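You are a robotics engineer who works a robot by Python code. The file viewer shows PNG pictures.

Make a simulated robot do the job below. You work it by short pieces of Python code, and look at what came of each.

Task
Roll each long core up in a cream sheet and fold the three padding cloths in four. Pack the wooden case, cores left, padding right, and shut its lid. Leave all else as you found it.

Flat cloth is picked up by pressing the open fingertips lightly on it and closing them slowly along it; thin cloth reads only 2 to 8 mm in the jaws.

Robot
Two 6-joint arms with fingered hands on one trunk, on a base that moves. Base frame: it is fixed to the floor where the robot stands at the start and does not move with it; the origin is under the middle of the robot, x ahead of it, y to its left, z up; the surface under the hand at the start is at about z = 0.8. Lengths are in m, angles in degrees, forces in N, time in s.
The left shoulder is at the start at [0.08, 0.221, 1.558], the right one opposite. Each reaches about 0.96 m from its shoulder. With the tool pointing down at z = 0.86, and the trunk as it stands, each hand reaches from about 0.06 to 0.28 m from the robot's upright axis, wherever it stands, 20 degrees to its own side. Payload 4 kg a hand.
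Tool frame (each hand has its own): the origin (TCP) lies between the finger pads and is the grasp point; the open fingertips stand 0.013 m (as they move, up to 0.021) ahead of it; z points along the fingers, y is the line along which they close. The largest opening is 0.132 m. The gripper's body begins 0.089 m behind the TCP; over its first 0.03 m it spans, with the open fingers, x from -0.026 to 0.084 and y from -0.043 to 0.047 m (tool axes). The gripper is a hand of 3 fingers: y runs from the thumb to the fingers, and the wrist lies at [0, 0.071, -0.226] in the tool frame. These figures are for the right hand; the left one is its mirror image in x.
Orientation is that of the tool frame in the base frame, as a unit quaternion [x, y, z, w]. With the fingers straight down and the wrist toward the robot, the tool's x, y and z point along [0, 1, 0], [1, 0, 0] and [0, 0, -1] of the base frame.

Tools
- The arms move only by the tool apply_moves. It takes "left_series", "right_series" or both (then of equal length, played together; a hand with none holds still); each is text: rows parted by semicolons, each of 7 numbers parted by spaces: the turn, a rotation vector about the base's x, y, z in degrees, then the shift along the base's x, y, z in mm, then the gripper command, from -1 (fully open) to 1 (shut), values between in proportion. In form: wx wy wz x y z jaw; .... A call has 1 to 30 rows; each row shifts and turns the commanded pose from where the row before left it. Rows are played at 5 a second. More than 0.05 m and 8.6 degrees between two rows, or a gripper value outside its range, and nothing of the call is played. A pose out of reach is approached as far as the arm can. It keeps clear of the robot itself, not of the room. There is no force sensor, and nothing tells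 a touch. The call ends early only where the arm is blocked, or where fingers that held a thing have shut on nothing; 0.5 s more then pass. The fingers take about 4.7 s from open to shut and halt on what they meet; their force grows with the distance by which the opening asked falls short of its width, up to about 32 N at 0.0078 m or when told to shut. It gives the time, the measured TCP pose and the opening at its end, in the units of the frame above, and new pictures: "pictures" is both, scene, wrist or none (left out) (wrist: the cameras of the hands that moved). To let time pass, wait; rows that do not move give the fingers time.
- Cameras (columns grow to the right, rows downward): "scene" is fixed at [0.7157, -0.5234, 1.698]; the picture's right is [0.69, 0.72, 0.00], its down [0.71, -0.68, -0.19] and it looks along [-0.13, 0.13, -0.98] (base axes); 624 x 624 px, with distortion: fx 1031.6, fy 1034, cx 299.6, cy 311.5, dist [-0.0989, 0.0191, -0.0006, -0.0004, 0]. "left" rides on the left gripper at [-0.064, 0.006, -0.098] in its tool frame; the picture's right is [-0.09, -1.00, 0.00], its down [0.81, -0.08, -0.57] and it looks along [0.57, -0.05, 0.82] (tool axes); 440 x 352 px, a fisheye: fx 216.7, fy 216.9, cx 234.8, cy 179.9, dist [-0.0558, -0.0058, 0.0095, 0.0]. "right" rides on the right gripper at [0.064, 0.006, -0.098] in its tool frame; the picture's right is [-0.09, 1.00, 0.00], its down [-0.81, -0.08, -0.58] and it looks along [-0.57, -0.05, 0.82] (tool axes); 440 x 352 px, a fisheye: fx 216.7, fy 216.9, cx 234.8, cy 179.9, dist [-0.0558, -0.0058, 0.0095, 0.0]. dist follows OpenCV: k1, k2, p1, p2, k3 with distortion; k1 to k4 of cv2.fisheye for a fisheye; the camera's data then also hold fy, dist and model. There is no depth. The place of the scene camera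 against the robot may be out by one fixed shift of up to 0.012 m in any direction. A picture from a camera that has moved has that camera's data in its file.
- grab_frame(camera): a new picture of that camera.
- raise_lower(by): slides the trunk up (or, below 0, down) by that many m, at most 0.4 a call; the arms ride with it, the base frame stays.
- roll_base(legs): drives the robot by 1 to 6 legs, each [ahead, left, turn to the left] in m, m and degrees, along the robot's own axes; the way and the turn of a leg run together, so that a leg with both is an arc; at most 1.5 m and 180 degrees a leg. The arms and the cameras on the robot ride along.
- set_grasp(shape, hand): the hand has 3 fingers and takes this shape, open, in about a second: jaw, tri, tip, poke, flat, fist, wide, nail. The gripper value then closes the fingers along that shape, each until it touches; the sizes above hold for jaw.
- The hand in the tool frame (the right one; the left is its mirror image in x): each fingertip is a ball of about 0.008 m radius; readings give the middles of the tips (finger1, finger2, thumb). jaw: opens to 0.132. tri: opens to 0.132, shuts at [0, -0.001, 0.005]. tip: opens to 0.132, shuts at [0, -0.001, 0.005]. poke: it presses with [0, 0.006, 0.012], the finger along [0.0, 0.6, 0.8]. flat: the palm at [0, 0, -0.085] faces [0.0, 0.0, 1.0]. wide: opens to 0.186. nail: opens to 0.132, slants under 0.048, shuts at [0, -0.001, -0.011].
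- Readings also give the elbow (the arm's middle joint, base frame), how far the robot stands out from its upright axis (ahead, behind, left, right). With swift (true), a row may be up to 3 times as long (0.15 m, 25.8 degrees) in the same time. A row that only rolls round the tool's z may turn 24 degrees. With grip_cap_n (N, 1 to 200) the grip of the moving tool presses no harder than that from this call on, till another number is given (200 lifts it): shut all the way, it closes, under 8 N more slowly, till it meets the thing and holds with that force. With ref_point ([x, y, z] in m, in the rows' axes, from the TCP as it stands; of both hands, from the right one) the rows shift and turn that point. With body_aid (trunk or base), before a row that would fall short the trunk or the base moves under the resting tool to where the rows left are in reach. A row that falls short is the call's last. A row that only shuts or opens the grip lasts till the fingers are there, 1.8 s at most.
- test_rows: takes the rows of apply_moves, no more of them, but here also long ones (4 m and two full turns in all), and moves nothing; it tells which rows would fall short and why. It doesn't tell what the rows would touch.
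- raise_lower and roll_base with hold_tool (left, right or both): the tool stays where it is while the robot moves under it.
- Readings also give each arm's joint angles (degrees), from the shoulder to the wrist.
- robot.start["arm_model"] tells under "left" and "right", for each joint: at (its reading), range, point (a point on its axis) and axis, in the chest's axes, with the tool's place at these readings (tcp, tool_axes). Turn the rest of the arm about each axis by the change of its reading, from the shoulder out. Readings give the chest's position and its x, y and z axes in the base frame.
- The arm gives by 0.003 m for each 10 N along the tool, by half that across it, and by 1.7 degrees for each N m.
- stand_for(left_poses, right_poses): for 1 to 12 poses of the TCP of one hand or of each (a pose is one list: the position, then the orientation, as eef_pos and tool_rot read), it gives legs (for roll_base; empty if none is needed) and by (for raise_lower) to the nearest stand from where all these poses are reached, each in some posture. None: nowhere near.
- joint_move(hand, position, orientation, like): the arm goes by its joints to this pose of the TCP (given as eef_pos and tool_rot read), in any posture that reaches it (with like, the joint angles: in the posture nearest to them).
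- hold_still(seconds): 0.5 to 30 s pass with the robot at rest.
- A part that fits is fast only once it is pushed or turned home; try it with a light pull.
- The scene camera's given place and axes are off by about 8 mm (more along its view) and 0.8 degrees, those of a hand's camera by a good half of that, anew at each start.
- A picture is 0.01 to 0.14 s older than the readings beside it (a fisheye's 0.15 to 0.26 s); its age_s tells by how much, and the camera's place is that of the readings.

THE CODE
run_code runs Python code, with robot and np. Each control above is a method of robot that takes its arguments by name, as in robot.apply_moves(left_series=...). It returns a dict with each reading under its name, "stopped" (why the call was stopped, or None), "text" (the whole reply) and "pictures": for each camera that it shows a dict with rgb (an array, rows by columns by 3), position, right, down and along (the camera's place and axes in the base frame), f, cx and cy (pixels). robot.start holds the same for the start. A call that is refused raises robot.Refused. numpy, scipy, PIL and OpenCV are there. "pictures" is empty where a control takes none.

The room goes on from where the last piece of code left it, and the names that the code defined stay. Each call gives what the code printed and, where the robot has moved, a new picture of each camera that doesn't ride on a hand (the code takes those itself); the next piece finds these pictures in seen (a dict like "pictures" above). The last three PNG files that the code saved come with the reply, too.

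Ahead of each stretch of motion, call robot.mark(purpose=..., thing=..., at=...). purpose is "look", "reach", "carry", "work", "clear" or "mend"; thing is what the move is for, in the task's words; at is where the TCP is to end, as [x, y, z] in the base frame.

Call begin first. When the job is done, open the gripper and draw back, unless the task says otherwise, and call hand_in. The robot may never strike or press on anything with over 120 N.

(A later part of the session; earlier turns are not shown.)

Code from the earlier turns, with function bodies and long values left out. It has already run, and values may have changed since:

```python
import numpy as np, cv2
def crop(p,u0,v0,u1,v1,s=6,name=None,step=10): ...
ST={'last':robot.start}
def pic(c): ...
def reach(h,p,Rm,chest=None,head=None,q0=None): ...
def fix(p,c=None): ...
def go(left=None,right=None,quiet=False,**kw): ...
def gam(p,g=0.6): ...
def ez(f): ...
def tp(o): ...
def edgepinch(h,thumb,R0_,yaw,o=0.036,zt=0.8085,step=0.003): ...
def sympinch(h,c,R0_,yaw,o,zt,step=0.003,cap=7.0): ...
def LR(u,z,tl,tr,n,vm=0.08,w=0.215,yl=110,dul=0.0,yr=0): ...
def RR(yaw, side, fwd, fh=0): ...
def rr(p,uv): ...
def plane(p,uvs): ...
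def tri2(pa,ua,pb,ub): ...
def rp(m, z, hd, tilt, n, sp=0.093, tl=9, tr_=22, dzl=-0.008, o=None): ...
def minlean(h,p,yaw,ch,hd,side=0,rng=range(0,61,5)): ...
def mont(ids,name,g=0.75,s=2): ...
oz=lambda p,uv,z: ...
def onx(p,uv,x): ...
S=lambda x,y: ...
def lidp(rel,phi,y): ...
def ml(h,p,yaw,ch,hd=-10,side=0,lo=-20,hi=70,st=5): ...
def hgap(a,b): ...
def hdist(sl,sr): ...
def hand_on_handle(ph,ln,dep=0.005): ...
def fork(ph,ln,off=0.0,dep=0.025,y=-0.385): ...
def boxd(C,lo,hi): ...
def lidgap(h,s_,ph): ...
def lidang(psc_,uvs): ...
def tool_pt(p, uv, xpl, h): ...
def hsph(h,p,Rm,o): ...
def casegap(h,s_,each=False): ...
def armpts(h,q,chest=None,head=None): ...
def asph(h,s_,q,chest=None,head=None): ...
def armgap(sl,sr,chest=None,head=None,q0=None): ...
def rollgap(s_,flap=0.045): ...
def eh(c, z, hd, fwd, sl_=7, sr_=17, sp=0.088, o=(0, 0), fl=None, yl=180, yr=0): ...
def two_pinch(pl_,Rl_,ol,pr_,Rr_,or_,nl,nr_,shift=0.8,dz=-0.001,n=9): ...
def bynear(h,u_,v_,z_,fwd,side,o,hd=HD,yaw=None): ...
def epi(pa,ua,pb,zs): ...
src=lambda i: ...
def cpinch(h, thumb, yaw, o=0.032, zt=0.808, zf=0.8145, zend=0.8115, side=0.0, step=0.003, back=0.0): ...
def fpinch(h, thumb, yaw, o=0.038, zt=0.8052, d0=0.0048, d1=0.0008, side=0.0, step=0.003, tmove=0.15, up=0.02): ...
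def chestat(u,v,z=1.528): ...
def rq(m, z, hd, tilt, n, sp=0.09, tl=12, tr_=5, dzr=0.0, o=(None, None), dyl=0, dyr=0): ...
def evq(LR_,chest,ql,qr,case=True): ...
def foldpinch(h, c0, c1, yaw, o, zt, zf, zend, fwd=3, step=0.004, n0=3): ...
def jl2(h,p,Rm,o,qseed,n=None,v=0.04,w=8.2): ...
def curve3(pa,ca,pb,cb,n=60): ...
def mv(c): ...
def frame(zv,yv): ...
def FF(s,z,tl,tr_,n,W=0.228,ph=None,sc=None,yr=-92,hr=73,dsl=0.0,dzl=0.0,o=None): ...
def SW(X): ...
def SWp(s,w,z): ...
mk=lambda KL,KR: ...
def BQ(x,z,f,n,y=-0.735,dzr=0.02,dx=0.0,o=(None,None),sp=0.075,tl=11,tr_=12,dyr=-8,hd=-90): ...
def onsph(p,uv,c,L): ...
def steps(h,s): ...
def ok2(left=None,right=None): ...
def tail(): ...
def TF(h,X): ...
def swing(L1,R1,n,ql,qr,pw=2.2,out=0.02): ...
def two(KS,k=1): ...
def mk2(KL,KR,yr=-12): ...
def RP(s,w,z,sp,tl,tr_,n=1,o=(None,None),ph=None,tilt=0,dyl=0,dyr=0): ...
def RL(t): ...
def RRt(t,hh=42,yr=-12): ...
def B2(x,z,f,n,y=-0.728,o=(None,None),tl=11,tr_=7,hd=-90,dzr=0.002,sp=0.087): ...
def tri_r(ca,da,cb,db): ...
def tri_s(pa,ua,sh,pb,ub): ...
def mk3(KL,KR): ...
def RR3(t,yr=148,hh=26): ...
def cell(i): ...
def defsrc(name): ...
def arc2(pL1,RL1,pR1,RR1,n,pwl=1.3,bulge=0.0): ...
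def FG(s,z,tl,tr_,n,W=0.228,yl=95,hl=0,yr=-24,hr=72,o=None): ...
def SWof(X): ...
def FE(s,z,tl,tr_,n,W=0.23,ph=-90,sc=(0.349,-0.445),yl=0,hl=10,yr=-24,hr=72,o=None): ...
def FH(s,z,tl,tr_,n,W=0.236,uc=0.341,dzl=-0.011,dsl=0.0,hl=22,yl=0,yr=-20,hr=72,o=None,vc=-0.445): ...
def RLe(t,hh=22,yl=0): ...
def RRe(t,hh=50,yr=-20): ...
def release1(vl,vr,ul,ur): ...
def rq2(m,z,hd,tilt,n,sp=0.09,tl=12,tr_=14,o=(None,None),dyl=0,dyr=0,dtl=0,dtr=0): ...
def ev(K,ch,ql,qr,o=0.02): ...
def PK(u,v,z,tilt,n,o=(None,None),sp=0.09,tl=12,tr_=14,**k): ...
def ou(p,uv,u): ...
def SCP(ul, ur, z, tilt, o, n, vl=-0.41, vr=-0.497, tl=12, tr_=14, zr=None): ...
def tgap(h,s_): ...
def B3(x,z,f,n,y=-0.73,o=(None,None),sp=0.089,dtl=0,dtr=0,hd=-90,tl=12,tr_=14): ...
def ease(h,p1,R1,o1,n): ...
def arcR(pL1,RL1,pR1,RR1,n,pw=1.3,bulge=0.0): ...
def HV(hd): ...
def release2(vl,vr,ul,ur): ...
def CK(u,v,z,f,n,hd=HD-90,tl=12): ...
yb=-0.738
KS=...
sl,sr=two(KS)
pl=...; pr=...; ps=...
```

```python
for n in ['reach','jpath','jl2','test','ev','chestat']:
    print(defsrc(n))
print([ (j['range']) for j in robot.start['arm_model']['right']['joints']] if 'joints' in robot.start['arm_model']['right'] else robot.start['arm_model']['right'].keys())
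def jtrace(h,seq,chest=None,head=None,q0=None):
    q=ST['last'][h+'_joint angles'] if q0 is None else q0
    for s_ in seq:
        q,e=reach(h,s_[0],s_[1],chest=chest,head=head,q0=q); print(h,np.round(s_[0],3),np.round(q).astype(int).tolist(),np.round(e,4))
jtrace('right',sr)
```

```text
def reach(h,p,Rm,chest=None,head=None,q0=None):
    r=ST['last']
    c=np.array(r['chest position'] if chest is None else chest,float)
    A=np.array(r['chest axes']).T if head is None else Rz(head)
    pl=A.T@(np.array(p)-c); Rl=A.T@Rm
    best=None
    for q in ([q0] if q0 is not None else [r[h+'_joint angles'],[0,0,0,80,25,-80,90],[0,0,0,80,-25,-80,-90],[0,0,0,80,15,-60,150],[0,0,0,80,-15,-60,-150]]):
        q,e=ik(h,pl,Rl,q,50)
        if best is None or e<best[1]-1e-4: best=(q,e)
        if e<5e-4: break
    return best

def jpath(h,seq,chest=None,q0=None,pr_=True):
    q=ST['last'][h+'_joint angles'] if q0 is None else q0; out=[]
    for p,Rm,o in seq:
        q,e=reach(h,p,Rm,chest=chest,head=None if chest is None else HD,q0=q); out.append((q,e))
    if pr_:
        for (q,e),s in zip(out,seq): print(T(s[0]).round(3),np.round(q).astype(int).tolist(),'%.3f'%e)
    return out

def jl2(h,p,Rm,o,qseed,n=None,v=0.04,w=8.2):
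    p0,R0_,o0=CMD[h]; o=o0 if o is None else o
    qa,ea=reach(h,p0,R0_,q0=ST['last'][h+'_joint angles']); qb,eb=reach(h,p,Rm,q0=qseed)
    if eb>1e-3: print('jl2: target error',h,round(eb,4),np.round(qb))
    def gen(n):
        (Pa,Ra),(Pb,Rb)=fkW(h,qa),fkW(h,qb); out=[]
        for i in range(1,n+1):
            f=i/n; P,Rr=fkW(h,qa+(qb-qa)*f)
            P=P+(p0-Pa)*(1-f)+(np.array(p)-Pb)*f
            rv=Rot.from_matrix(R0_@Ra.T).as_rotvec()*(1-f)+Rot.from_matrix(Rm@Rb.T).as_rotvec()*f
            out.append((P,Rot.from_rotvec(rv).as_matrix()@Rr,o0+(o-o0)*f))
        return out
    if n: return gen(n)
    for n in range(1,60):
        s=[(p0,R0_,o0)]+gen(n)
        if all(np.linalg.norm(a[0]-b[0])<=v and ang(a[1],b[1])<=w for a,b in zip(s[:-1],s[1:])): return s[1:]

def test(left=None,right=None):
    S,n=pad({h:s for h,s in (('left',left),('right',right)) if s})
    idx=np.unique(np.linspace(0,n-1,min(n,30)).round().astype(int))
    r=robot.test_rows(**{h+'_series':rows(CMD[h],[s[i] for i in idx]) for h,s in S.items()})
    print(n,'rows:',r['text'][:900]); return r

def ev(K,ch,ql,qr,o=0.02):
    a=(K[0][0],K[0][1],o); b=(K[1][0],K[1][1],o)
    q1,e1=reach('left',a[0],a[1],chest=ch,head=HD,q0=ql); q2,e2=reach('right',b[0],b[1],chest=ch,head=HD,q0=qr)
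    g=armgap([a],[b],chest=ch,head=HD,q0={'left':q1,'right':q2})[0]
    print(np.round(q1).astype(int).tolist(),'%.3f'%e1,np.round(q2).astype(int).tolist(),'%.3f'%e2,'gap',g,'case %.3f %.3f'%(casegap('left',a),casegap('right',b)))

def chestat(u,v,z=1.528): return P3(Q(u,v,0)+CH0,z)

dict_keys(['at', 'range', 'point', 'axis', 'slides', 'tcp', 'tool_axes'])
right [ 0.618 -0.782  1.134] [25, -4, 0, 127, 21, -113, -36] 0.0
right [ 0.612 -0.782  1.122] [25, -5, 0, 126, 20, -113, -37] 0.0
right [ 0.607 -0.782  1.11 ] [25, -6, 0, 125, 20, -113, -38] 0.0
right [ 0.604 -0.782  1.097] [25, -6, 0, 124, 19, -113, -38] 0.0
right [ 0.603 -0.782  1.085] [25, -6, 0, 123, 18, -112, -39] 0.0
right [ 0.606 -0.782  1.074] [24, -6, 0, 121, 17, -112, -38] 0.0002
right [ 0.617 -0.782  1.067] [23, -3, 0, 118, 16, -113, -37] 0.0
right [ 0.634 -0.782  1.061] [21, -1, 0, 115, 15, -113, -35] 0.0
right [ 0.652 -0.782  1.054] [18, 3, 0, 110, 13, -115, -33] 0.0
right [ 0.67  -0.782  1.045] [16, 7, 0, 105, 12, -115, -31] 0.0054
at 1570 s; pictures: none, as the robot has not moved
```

```python
def layK(yb,dz=0.007,tr=15,dt=0,hd2=-90):
    k=lambda x,z,f,n,tl=15,**kw: B3(x,z+dz,f+dt,n,y=yb,tl=tl,tr_=tr,**kw)
    return [k(0.606,1.103,56,3),k(0.601,1.065,52,3),k(0.634,1.055,48,2),k(0.670,1.038,42,2),k(0.712,0.998,34,3,tl=13),k(0.746,0.958,27,3,tl=12),
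            k(0.756,0.926,24,2,tl=12),k(0.748,0.896,21,2,tl=12),k(0.718,0.871,18,3,tl=12),k(0.690,0.851,15,3,tl=12),k(0.673,0.838,12,3,tl=12)]
ch0=np.array(ST['last']['chest position'])
for tr,dt,dc in ((15,0,0),(12,0,0),(18,0,0),(15,-4,0),(15,4,0),(15,0,0.02),(15,0,0.04)):
    print('---',tr,dt,dc)
    ql,qr=ST['last']['left_joint angles'],ST['last']['right_joint angles']
    for K in layK(-0.738,tr=tr,dt=dt)[2::2]+layK(-0.738,tr=tr,dt=dt)[3:6:2]:
        ev(K,ch0+[0,0,dc],ql,qr,o=0.0)
```

```text
--- 15 0 0
[-61, 8, 0, 87, -86, -60, -86] 0.000 [21, -1, 0, 115, 15, -113, -35] 0.000 gap 0.024 case 0.164 0.165
[-50, 17, 0, 74, -70, -51, -92] 0.000 [13, 15, 0, 89, 9, -115, -29] 0.000 gap 0.024 case 0.086 0.085
[-43, 27, 0, 52, -65, -43, -88] 0.000 [9, 29, 0, 57, 6, -106, -27] 0.000 gap 0.022 case 0.025 0.024
[-45, 28, 0, 43, -65, -41, -82] 0.000 [10, 29, 0, 47, 3, -102, -27] 0.000 gap 0.022 case 0.027 0.024
[-47, 27, 0, 41, -59, -42, -82] 0.000 [11, 28, 0, 44, 1, -103, -27] 0.000 gap 0.022 case 0.018 0.013
[-56, 11, 0, 84, -78, -55, -90] 0.000 [17, 6, 0, 105, 12, -115, -31] 0.005 gap 0.028 case 0.138 0.135
[-45, 23, 0, 61, -64, -47, -93] 0.000 [10, 24, 0, 69, 7, -111, -27] 0.000 gap 0.022 case 0.043 0.042
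--- 12 0 0
[-61, 8, 0, 87, -86, -60, -86] 0.000 [19, -2, 0, 116, 13, -112, -32] 0.000 gap 0.022 case 0.164 0.165
[-50, 17, 0, 74, -70, -51, -92] 0.000 [12, 14, 0, 90, 7, -114, -26] 0.000 gap 0.018 case 0.086 0.085
[-43, 27, 0, 52, -65, -43, -88] 0.000 [8, 28, 0, 59, 4, -106, -24] 0.000 gap 0.016 case 0.025 0.024
[-45, 28, 0, 43, -65, -41, -82] 0.000 [9, 28, 0, 50, 2, -102, -25] 0.000 gap 0.016 case 0.027 0.025
[-47, 27, 0, 41, -59, -42, -82] 0.000 [10, 26, 0, 46, 0, -103, -25] 0.000 gap 0.016 case 0.018 0.015
[-56, 11, 0, 84, -78, -55, -90] 0.000 [15, 5, 0, 107, 10, -115, -29] 0.000 gap 0.022 case 0.138 0.136
[-45, 23, 0, 61, -64, -47, -93] 0.000 [9, 24, 0, 71, 5, -111, -25] 0.000 gap 0.016 case 0.043 0.042
--- 18 0 0
[-61, 8, 0, 87, -86, -60, -86] 0.000 [22, 0, 0, 113, 17, -115, -38] 0.000 gap 0.026 case 0.164 0.165
[-50, 17, 0, 74, -70, -51, -92] 0.000 [14, 16, 0, 87, 11, -115, -31] 0.002 gap 0.031 case 0.086 0.084
[-43, 27, 0, 52, -65, -43, -88] 0.000 [11, 30, 0, 54, 7, -106, -29] 0.000 gap 0.029 case 0.025 0.024
[-45, 28, 0, 43, -65, -41, -82] 0.000 [11, 31, 0, 44, 5, -102, -30] 0.000 gap 0.029 case 0.027 0.023
[-47, 27, 0, 41, -59, -42, -82] 0.000 [12, 30, 0, 40, 3, -102, -30] 0.000 gap 0.029 case 0.018 0.010
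[-56, 11, 0, 84, -78, -55, -90] 0.000 [18, 7, 0, 104, 14, -115, -34] 0.011 gap 0.035 case 0.138 0.135
[-45, 23, 0, 61, -64, -47, -93] 0.000 [11, 25, 0, 67, 8, -111, -29] 0.000 gap 0.029 case 0.043 0.041
--- 15 -4 0
[-60, 9, 0, 89, -80, -60, -91] 0.000 [20, 1, 0, 114, 13, -115, -34] 0.019 gap 0.023 case 0.166 0.167
[-49, 17, 0, 75, -63, -52, -97] 0.000 [12, 18, 0, 86, 8, -115, -28] 0.020 gap 0.024 case 0.086 0.085
[-42, 28, 0, 52, -58, -43, -94] 0.000 [9, 32, 0, 51, 5, -108, -26] 0.000 gap 0.022 case 0.023 0.023
[-44, 29, 0, 43, -57, -41, -88] 0.000 [9, 33, 0, 40, 2, -103, -26] 0.000 gap 0.022 case 0.028 0.024
[-46, 28, 0, 40, -52, -41, -88] 0.000 [10, 33, 0, 35, 0, -102, -26] 0.000 gap 0.022 case 0.019 0.012
[-55, 12, 0, 85, -72, -56, -94] 0.000 [16, 9, 0, 104, 10, -115, -30] 0.032 gap 0.028 case 0.137 0.135
[-44, 24, 0, 62, -58, -47, -98] 0.000 [10, 27, 0, 65, 5, -113, -26] 0.000 gap 0.022 case 0.042 0.042
--- 15 4 0
[-62, 8, 0, 84, -92, -60, -82] 0.000 [22, -3, 0, 116, 16, -109, -37] 0.000 gap 0.027 case 0.163 0.163
[-51, 16, 0, 72, -76, -51, -87] 0.000 [13, 13, 0, 91, 10, -111, -30] 0.000 gap 0.024 case 0.087 0.085
[-44, 26, 0, 51, -73, -43, -82] 0.000 [10, 26, 0, 61, 7, -104, -28] 0.000 gap 0.022 case 0.025 0.024
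[-46, 27, 0, 42, -72, -42, -76] 0.000 [11, 26, 0, 53, 4, -101, -28] 0.000 gap 0.022 case 0.026 0.025
[-49, 26, 0, 40, -66, -43, -76] 0.000 [11, 24, 0, 50, 2, -101, -28] 0.000 gap 0.022 case 0.018 0.014
[-57, 11, 0, 82, -84, -55, -85] 0.000 [18, 4, 0, 107, 13, -112, -33] 0.000 gap 0.028 case 0.138 0.136
[-46, 22, 0, 61, -71, -46, -87] 0.000 [11, 22, 0, 73, 8, -108, -28] 0.000 gap 0.022 case 0.043 0.042
--- 15 0 0.02
[-61, 8, 0, 83, -88, -60, -83] 0.000 [21, -2, 0, 112, 14, -110, -36] 0.000 gap 0.027 case 0.164 0.165
[-50, 17, 0, 70, -72, -50, -88] 0.000 [13, 15, 0, 86, 9, -112, -29] 0.000 gap 0.024 case 0.086 0.085
[-43, 28, 0, 45, -70, -41, -82] 0.000 [9, 30, 0, 52, 6, -102, -27] 0.000 gap 0.022 case 0.025 0.024
[-45, 31, 0, 33, -72, -39, -73] 0.000 [10, 31, 0, 40, 3, -97, -28] 0.000 gap 0.022 case 0.027 0.024
[-47, 31, 0, 29, -67, -39, -73] 0.000 [11, 31, 0, 34, 1, -97, -28] 0.000 gap 0.022 case 0.018 0.013
[-56, 11, 0, 80, -80, -55, -86] 0.000 [17, 6, 0, 103, 12, -113, -32] 0.000 gap 0.028 case 0.138 0.135
[-45, 24, 0, 56, -68, -45, -88] 0.000 [10, 25, 0, 66, 6, -107, -27] 0.000 gap 0.022 case 0.043 0.042
--- 15 0 0.04
[-61, 9, 0, 79, -90, -60, -79] 0.000 [21, -2, 0, 110, 14, -107, -37] 0.000 gap 0.028 case 0.164 0.165
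[-50, 18, 0, 65, -76, -49, -83] 0.000 [13, 15, 0, 83, 8, -108, -30] 0.000 gap 0.024 case 0.086 0.085
[-43, 31, 0, 37, -76, -39, -74] 0.000 [9, 31, 0, 46, 5, -97, -28] 0.000 gap 0.022 case 0.025 0.024
[-45, 40, 0, 12, -87, -37, -54] 0.002 [10, 35, 0, 29, 3, -90, -28] 0.000 gap 0.022 case 0.027 0.024
[-47, 35, 0, 18, -75, -36, -62] 0.008 [11, 39, 0, 15, 1, -85, -28] 0.000 gap 0.022 case 0.018 0.013
[-56, 12, 0, 76, -83, -54, -81] 0.000 [17, 5, 0, 100, 11, -109, -33] 0.000 gap 0.028 case 0.138 0.135
[-45, 25, 0, 51, -72, -43, -82] 0.000 [10, 25, 0, 61, 6, -104, -28] 0.000 gap 0.022 case 0.043 0.042
at 1570 s; pictures: none, as the robot has not moved
```

```python
yb=-0.738
KS=[B3(0.606,1.110,57,3,y=yb,tl=15,tr_=15),B3(0.601,1.072,54,3,y=yb,tl=15,tr_=15),B3(0.634,1.062,51,2,y=yb,tl=15,tr_=14),B3(0.670,1.045,45,2,y=yb,tl=15,tr_=14)]
sl,sr=two(KS)
g=ok2(sl,sr); print(g,armgap(sl,sr))
if g and armgap(sl,sr).min()>0.01:
    robot.mark(purpose='carry',thing='blue padding cloth',at=[0.67,-0.738,1.045])
    go(sl,sr)
    ps=pic('scene'); pl=pic('left'); pr=pic('right')
    crop(gam(pl,0.7),20,10,300,220,4,'l.png'); crop(gam(pr,0.7),20,10,300,220,4,'r.png'); crop(ps,0,480,260,624,4,'s.png')
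```

```text
10 rows: every row is in reach
left fingertips at the last pose, as now bent (base frame): [[0.667, -0.681, 1.036], [0.662, -0.704, 1.04], [0.674, -0.692, 1.051]]
right fingertips at the last pose, as now bent (base frame): [[0.672, -0.768, 1.047], [0.676, -0.791, 1.043], [0.664, -0.78, 1.038]]
True [0.019 0.017 0.016 0.015 0.016 0.018 0.021 0.026 0.026 0.026]
t 1573.3 stopped None base [0.1694, -0.4302, -10.0] chest z 1.5286
left [ 0.6692 -0.6921  1.0459] err mm [-0.8  1.4  0.9] ang 0.3 open 0.0115 q [-57, 10, 0, 84, -83, -56, -86]
right [ 0.6689 -0.7815  1.0459] err mm [-1.1  1.   0.9] ang 0.2 open 0.0 q [16, 4, 0, 109, 12, -113, -31]
at 1573 s; pictures: scene, l.png, r.png, s.png
```

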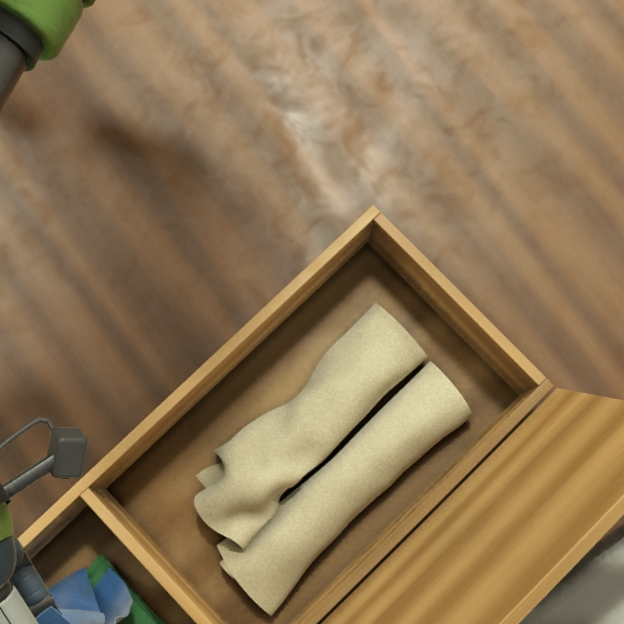

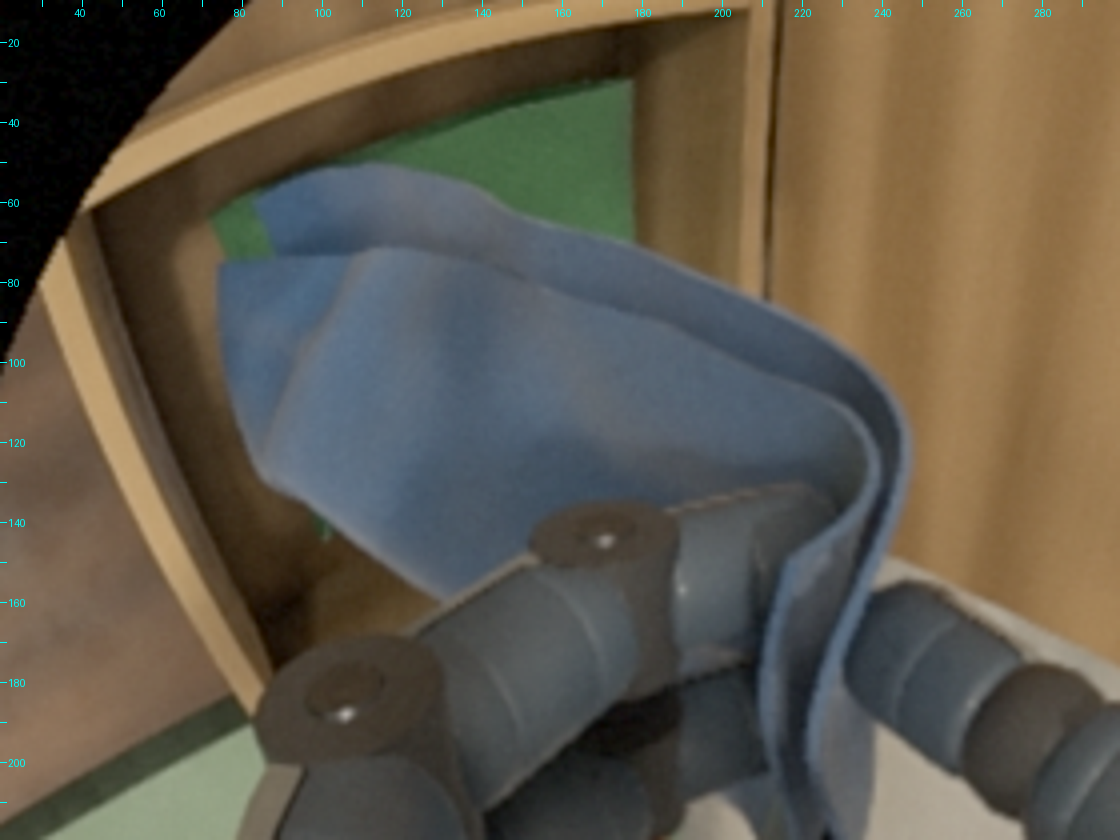

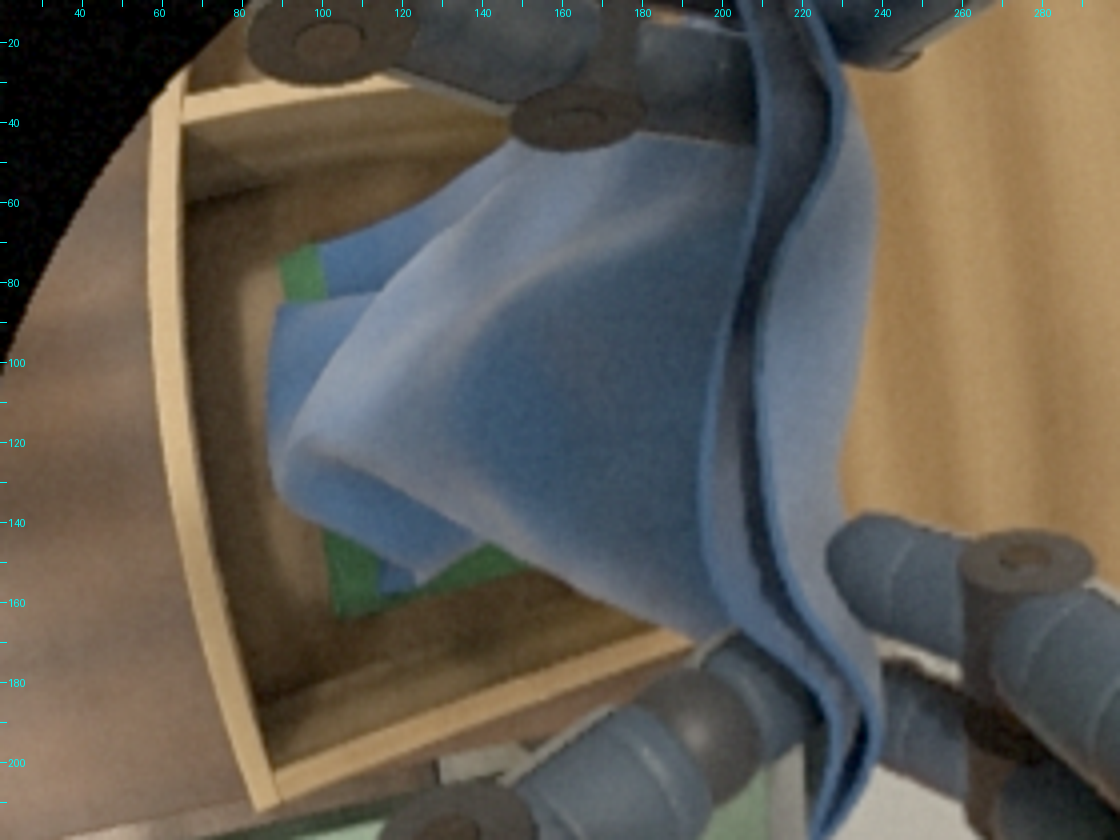

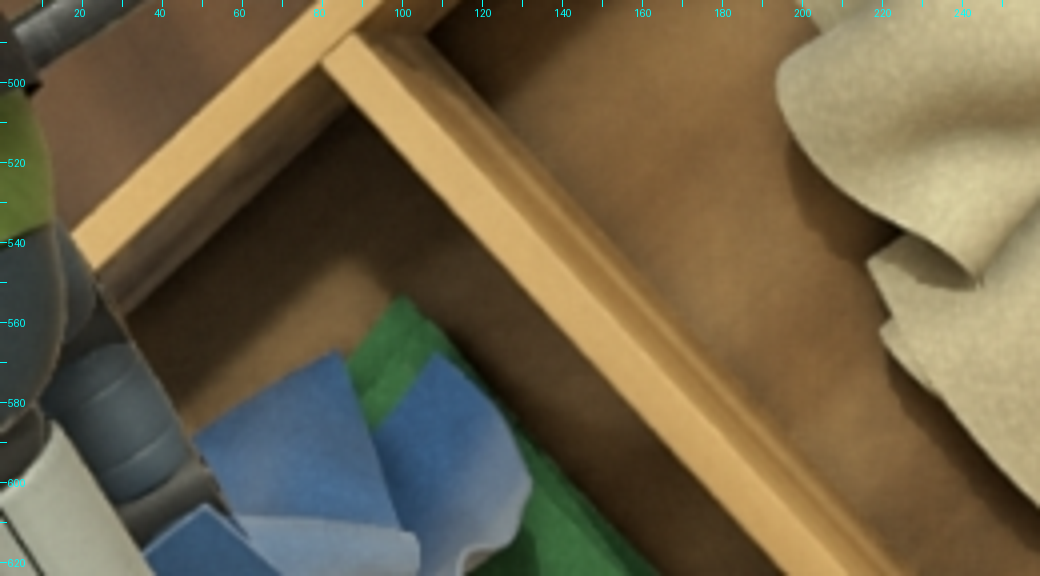

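```python
KS=[B3(0.700,1.034,41,2,y=yb,tl=14,tr_=14),B3(0.722,1.008,37,2,y=yb,tl=13,tr_=14)]
sl,sr=two(KS)
g=ok2(sl,sr); print(g,armgap(sl,sr),min(casegap('left',s) for s in sl),min(casegap('right',s) for s in sr))
if g and armgap(sl,sr).min()>0.01:
    robot.mark(purpose='work',thing='blue padding cloth',at=[0.722,-0.738,1.008])
    go(sl,sr)
    ps=pic('scene'); pl=pic('left'); pr=pic('right')
    crop(gam(pl,0.7),20,10,300,220,4,'l.png'); crop(gam(pr,0.7),20,10,300,220,4,'r.png'); crop(ps,0,480,260,624,4,'s.png')
```

```text
4 rows: every row is in reach
left fingertips at the last pose, as now bent (base frame): [[0.717, -0.681, 0.999], [0.714, -0.704, 1.004], [0.727, -0.692, 1.013]]
right fingertips at the last pose, as now bent (base frame): [[0.724, -0.768, 1.009], [0.728, -0.791, 1.005], [0.715, -0.78, 1.001]]
True [0.025 0.024 0.023 0.022] 0.07762140717541424 0.07583227561983799
t 1574.8 stopped None base [0.1694, -0.4302, -10.0] chest z 1.5286
left [ 0.7204 -0.6917  1.009 ] err mm [-1.6  1.8  1. ] ang 0.2 open 0.0114 q [-50, 16, 0, 74, -74, -51, -90]
right [ 0.7204 -0.781   1.0088] err mm [-1.6  1.5  0.8] ang 0.1 open 0.0 q [12, 14, 0, 92, 9, -112, -28]
at 1575 s; pictures: scene, l.png, r.png, s.png
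```

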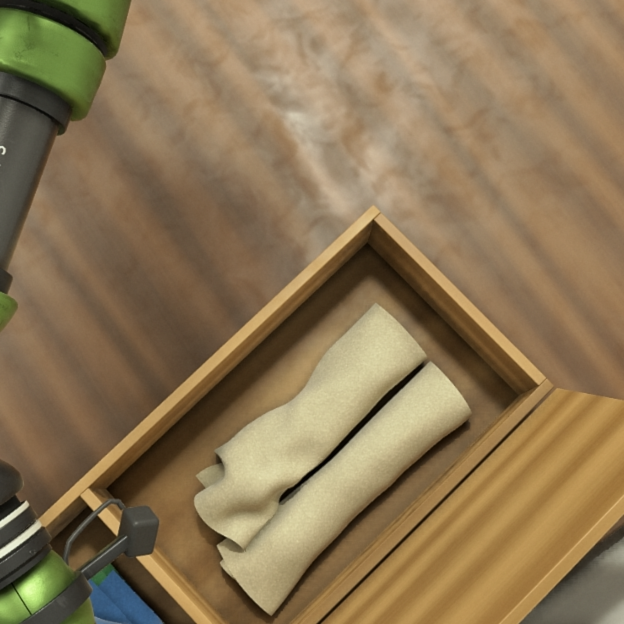

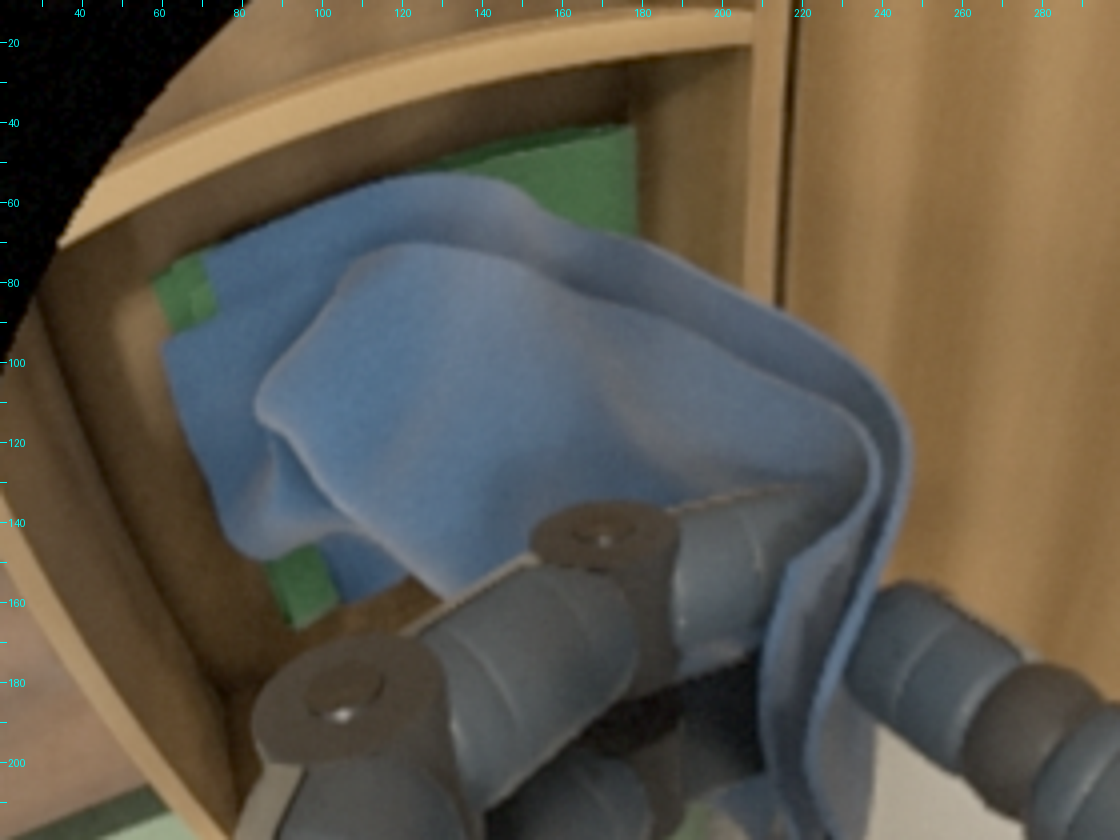

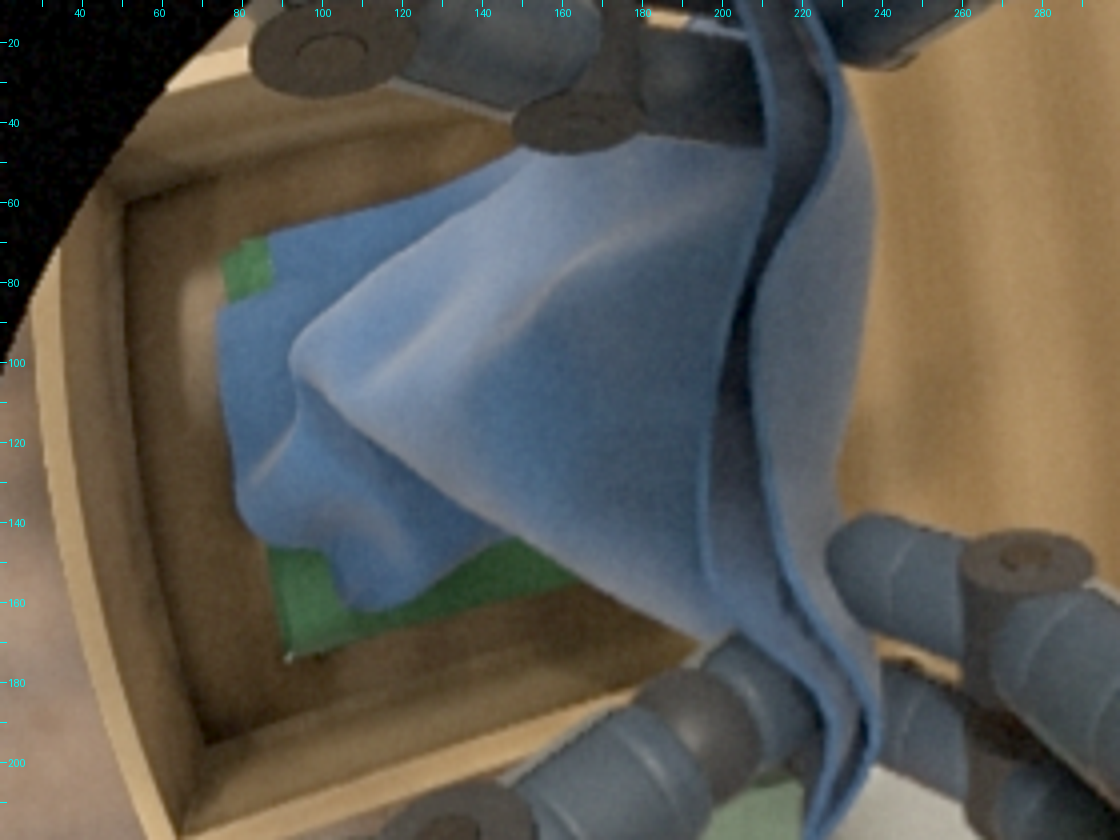

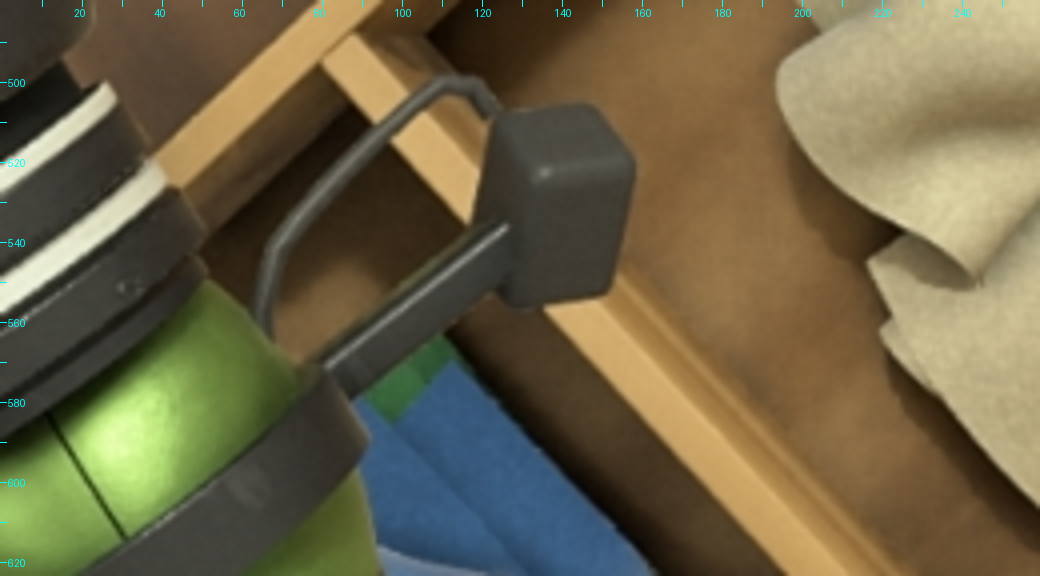

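```python
KS=[B3(0.742,0.988,33,2,y=yb,tl=13,tr_=14),B3(0.756,0.960,29,2,y=yb,tl=12,tr_=14)]
sl,sr=two(KS)
g=ok2(sl,sr); print(g,armgap(sl,sr),min(casegap('left',s) for s in sl),min(casegap('right',s) for s in sr))
if g and armgap(sl,sr).min()>0.01:
    robot.mark(purpose='work',thing='blue padding cloth',at=[0.756,-0.738,0.96])
    go(sl,sr)
    ps=pic('scene'); pl=pic('left'); pr=pic('right')
    crop(gam(pl,0.7),20,10,300,220,4,'l.png'); crop(gam(pr,0.7),20,10,300,220,4,'r.png')
```

```text
4 rows: every row is in reach
left fingertips at the last pose, as now bent (base frame): [[0.749, -0.681, 0.952], [0.747, -0.704, 0.957], [0.761, -0.692, 0.964]]
right fingertips at the last pose, as now bent (base frame): [[0.758, -0.768, 0.961], [0.761, -0.791, 0.956], [0.748, -0.78, 0.954]]
True [0.022 0.022 0.021 0.02 ] 0.032232312451290816 0.030805031072545543
t 1577.0 stopped None base [0.1694, -0.4302, -10.0] chest z 1.5286
left [ 0.7553 -0.692   0.9609] err mm [-0.7  1.5  0.9] ang 0.2 open 0.0114 q [-45, 22, 0, 61, -69, -46, -89]
right [ 0.7545 -0.7811  0.9613] err mm [-1.5  1.4  1.3] ang 0.3 open 0.0 q [10, 23, 0, 72, 7, -109, -26]
at 1577 s; pictures: scene, l.png, r.png
```

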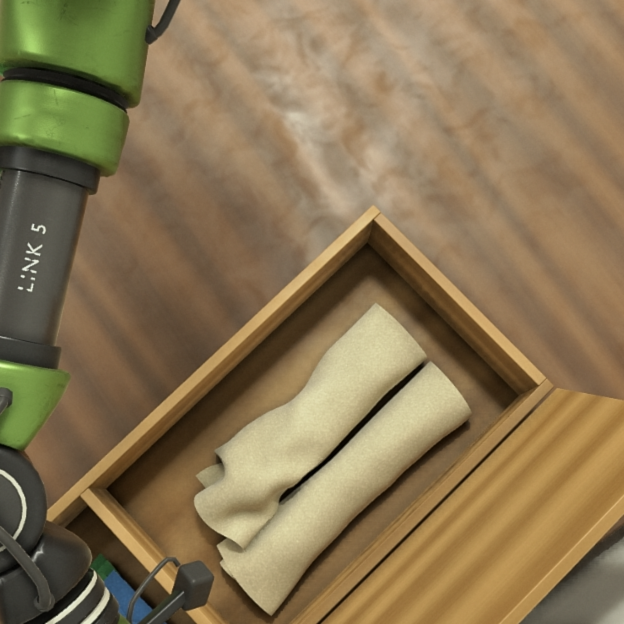

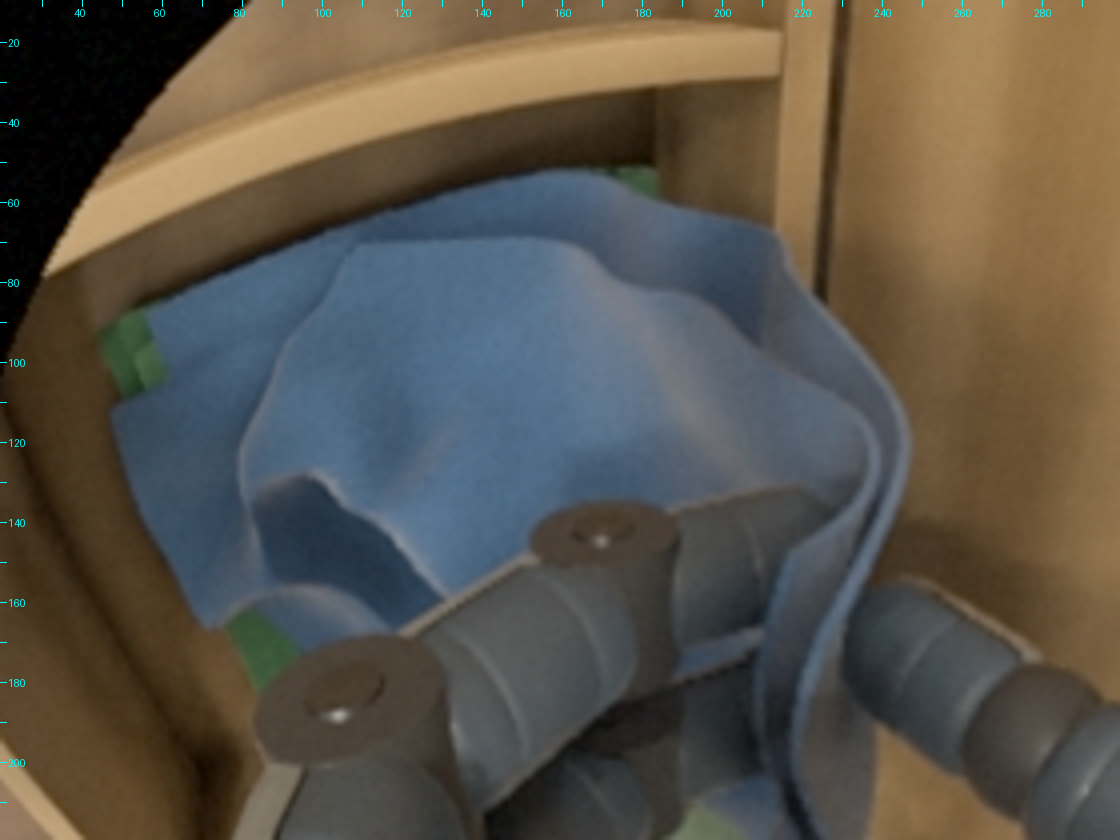

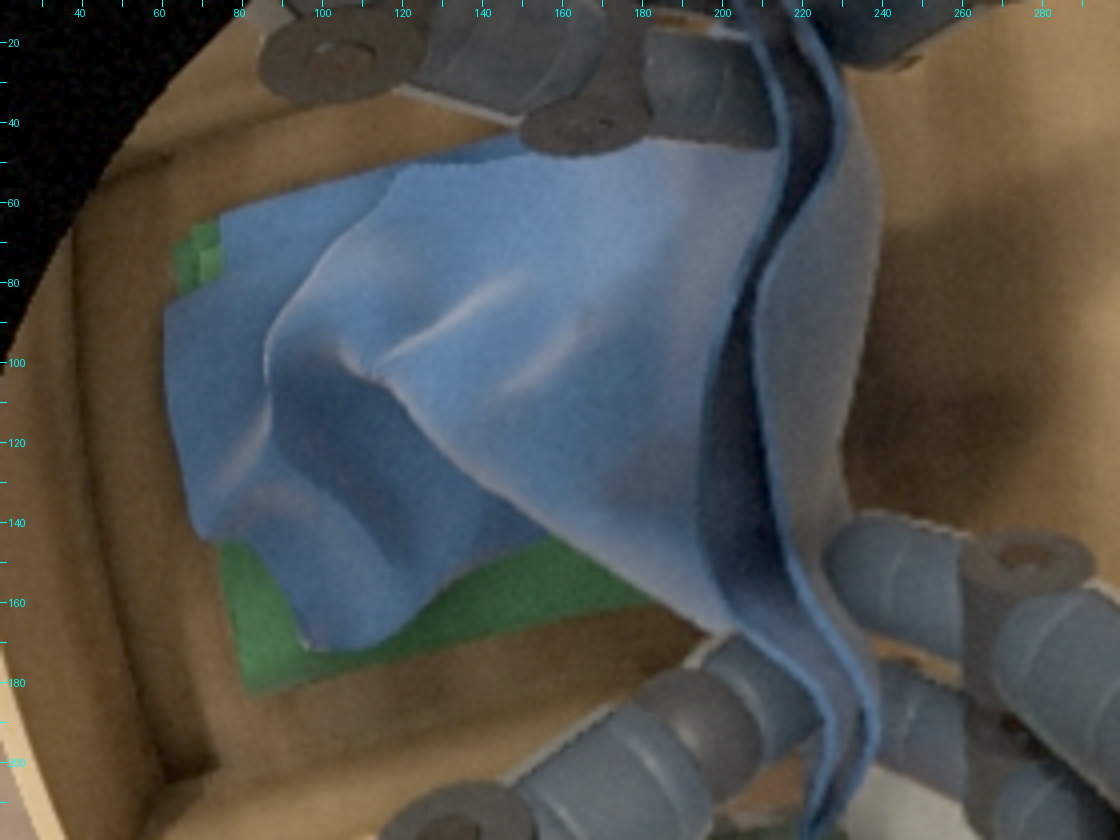

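```python
KS=[B3(0.768,0.995,34,2,y=-0.741,tl=12,tr_=14,sp=0.091),B3(0.774,1.026,39,2,y=-0.744,tl=13,tr_=14,sp=0.092)]
sl,sr=two(KS)
g=ok2(sl,sr); cg=min(min(casegap('left',s) for s in sl),min(casegap('right',s) for s in sr)); print(g,armgap(sl,sr),cg)
if g and armgap(sl,sr).min()>0.01 and cg>0.01:
    robot.mark(purpose='work',thing='blue padding cloth',at=[0.774,-0.744,1.026])
    go(sl,sr)
    ps=pic('scene'); pl=pic('left'); pr=pic('right')
    crop(gam(pl,0.7),20,10,300,220,4,'l.png'); crop(gam(pr,0.7),20,10,300,220,4,'r.png')
```

```text
4 rows: every row is in reach
left fingertips at the last pose, as now bent (base frame): [[0.769, -0.685, 1.017], [0.766, -0.708, 1.021], [0.779, -0.696, 1.031]]
right fingertips at the last pose, as now bent (base frame): [[0.776, -0.775, 1.028], [0.78, -0.799, 1.023], [0.767, -0.788, 1.019]]
True [0.021 0.022 0.023 0.025] 0.02858358075331232
t 1579.3 stopped None base [0.1694, -0.4302, -10.0] chest z 1.5286
left [ 0.7731 -0.6966  1.0274] err mm [-0.9  1.4  1.4] ang 0.1 open 0.0109 q [-45, 21, 0, 70, -76, -46, -90]
right [ 0.7724 -0.7882  1.0267] err mm [-1.6  1.8  0.7] ang 0.1 open 0.0 q [11, 21, 0, 84, 10, -110, -27]
at 1579 s; pictures: scene, l.png, r.png
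```

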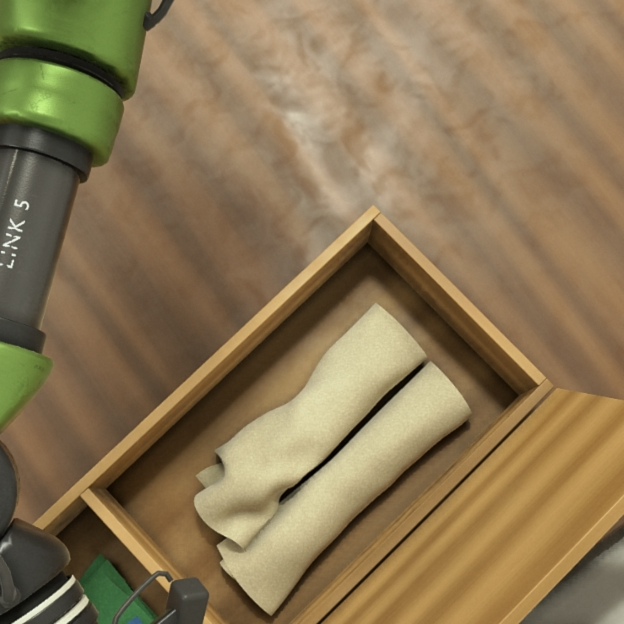

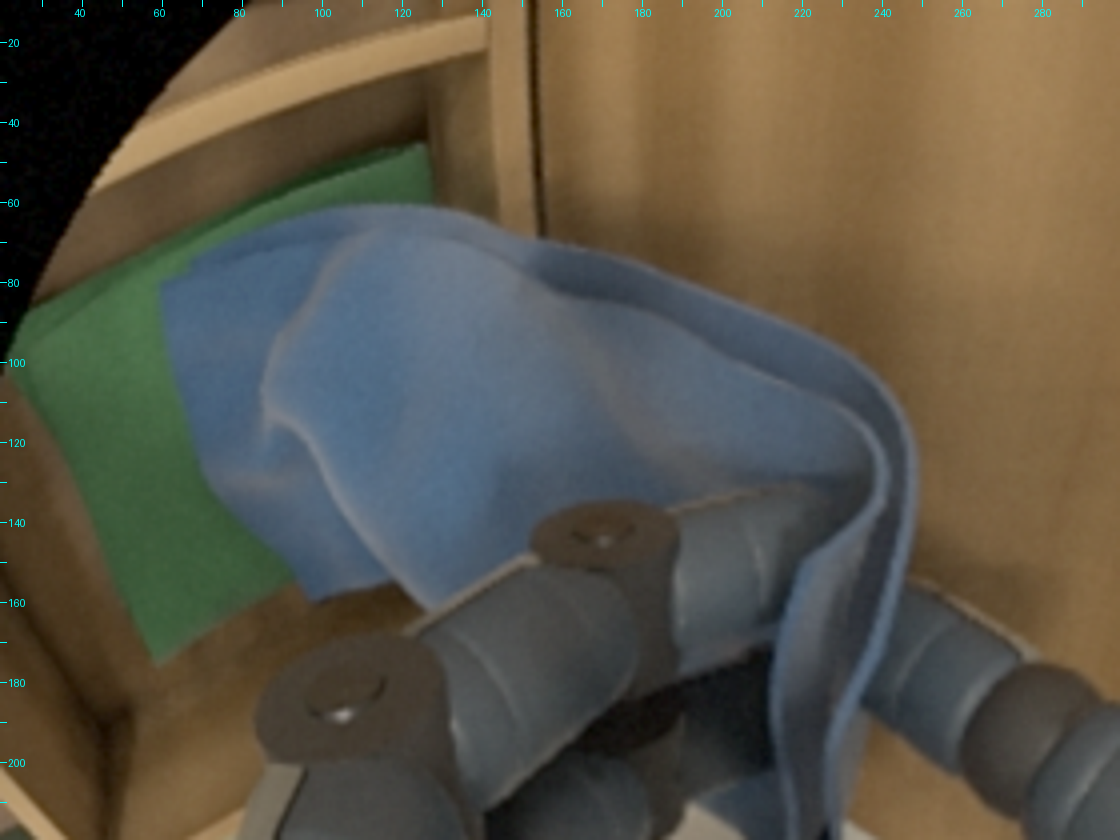

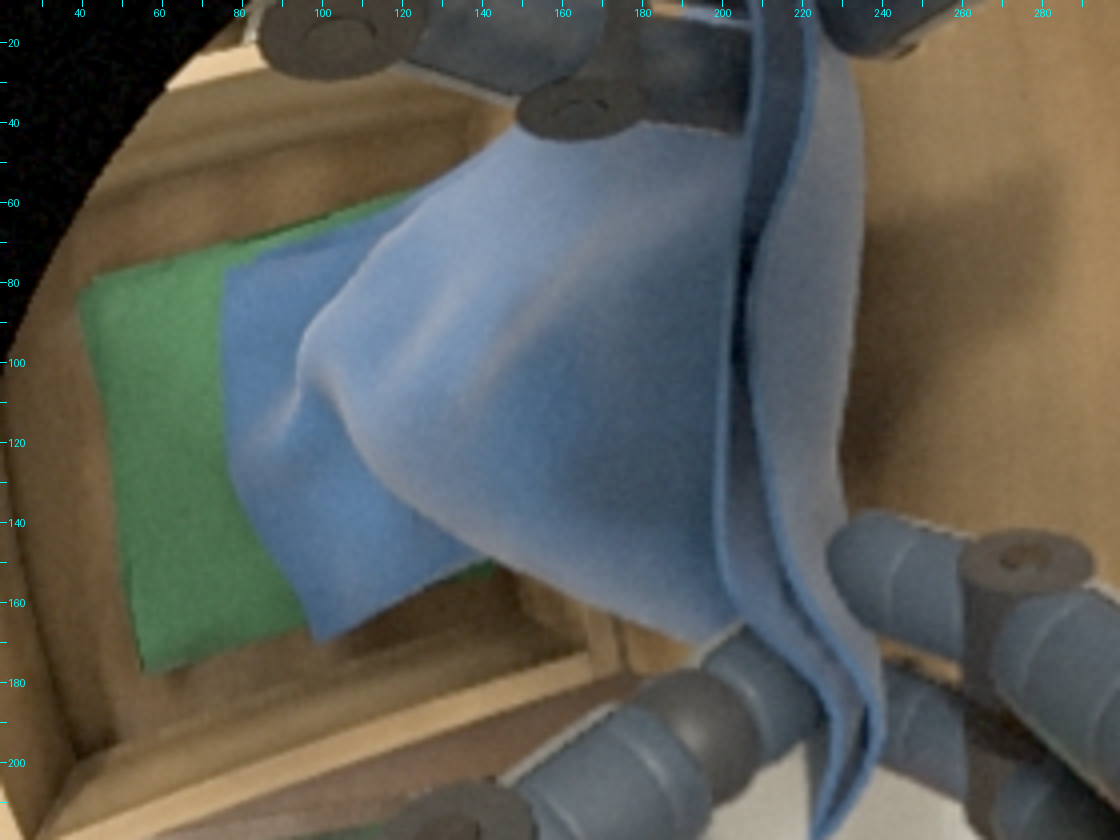

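```python
k=lambda x,z,f,n,y=-0.738,tl=15,tr=15: B3(x,z,f,n,y=y,tl=tl,tr_=tr,sp=0.092)
KS=[k(0.748,1.068,47,2,y=-0.742,tl=14,tr=14),k(0.70,1.092,54,2,y=-0.74),k(0.63,1.094,57,3),k(0.578,1.09,58,4),k(0.576,1.074,57,3)]
sl,sr=two(KS)
g=ok2(sl,sr); cg=min(min(casegap('left',s) for s in sl),min(casegap('right',s) for s in sr)); ag=armgap(sl,sr); print(g,ag,cg)
if g and ag.min()>0.01 and cg>0.01:
    robot.mark(purpose='mend',thing='blue padding cloth',at=[0.576,-0.738,1.074])
    go(sl,sr)
    ps=pic('scene'); pl=pic('left'); pr=pic('right')
    crop(gam(pl,0.7),20,10,300,220,4,'l.png'); crop(gam(pr,0.7),20,10,300,220,4,'r.png'); crop(ps,0,480,260,624,4,'s.png')
```

```text
14 rows: every row is in reach
left fingertips at the last pose, as now bent (base frame): [[0.575, -0.679, 1.065], [0.569, -0.702, 1.068], [0.579, -0.69, 1.081]]
right fingertips at the last pose, as now bent (base frame): [[0.577, -0.769, 1.077], [0.583, -0.792, 1.074], [0.572, -0.781, 1.066]]
True [0.026 0.027 0.029 0.031 0.031 0.031 0.027 0.022 0.018 0.013 0.009 0.008
 0.009 0.009] 0.04804971150017132
at 1579 s; pictures: scene
```

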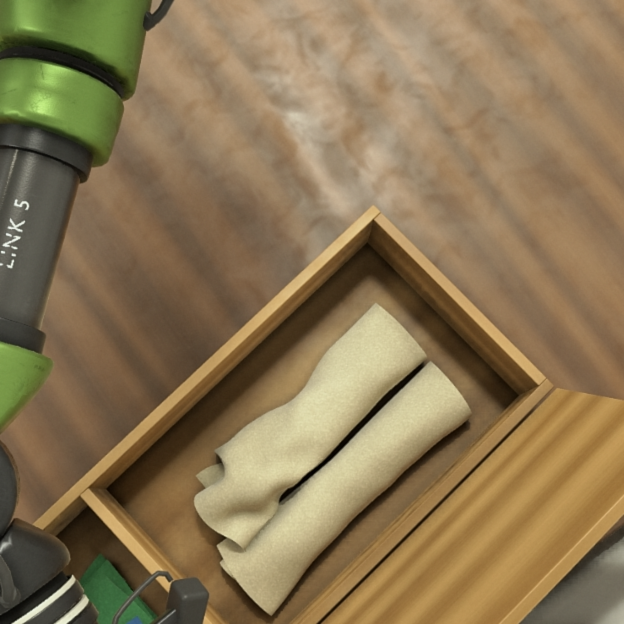

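```python
KS=[k(0.748,1.068,47,2,y=-0.742,tl=14,tr=14),k(0.70,1.092,54,2,y=-0.74),k(0.63,1.094,58,3,tl=16,tr=16),k(0.578,1.09,59,4,tl=17,tr=17),k(0.576,1.074,58,3,tl=17,tr=17)]
sl,sr=two(KS)
g=ok2(sl,sr); cg=min(min(casegap('left',s) for s in sl),min(casegap('right',s) for s in sr)); ag=armgap(sl,sr); print(g,ag,cg)
if g and ag.min()>0.011 and cg>0.01:
    robot.mark(purpose='mend',thing='blue padding cloth',at=[0.576,-0.738,1.074])
    go(sl,sr)
    ps=pic('scene'); pl=pic('left'); pr=pic('right')
    crop(gam(pl,0.7),20,10,300,220,4,'l.png'); crop(gam(pr,0.7),20,10,300,220,4,'r.png'); crop(ps,0,480,260,624,4,'s.png')
```

```text
14 rows: every row is in reach
left fingertips at the last pose, as now bent (base frame): [[0.575, -0.679, 1.064], [0.569, -0.702, 1.068], [0.579, -0.69, 1.081]]
right fingertips at the last pose, as now bent (base frame): [[0.577, -0.769, 1.077], [0.583, -0.792, 1.074], [0.572, -0.781, 1.066]]
True [0.026 0.027 0.029 0.031 0.032 0.034 0.032 0.028 0.024 0.02  0.017 0.016
 0.016 0.017] 0.04804971150017132
t 1582.6 stopped None base [0.1694, -0.4302, -10.0] chest z 1.5286
left [ 0.5744 -0.6902  1.0757] err mm [-1.6  1.8  1.7] ang 0.1 open 0.0107 q [-71, 4, 0, 88, -99, -68, -79]
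right [ 0.5749 -0.7823  1.0748] err mm [-1.1  1.7  0.8] ang 0.4 open 0.0 q [31, -12, 0, 125, 22, -107, -47]
at 1583 s; pictures: scene, l.png, r.png, s.png
```

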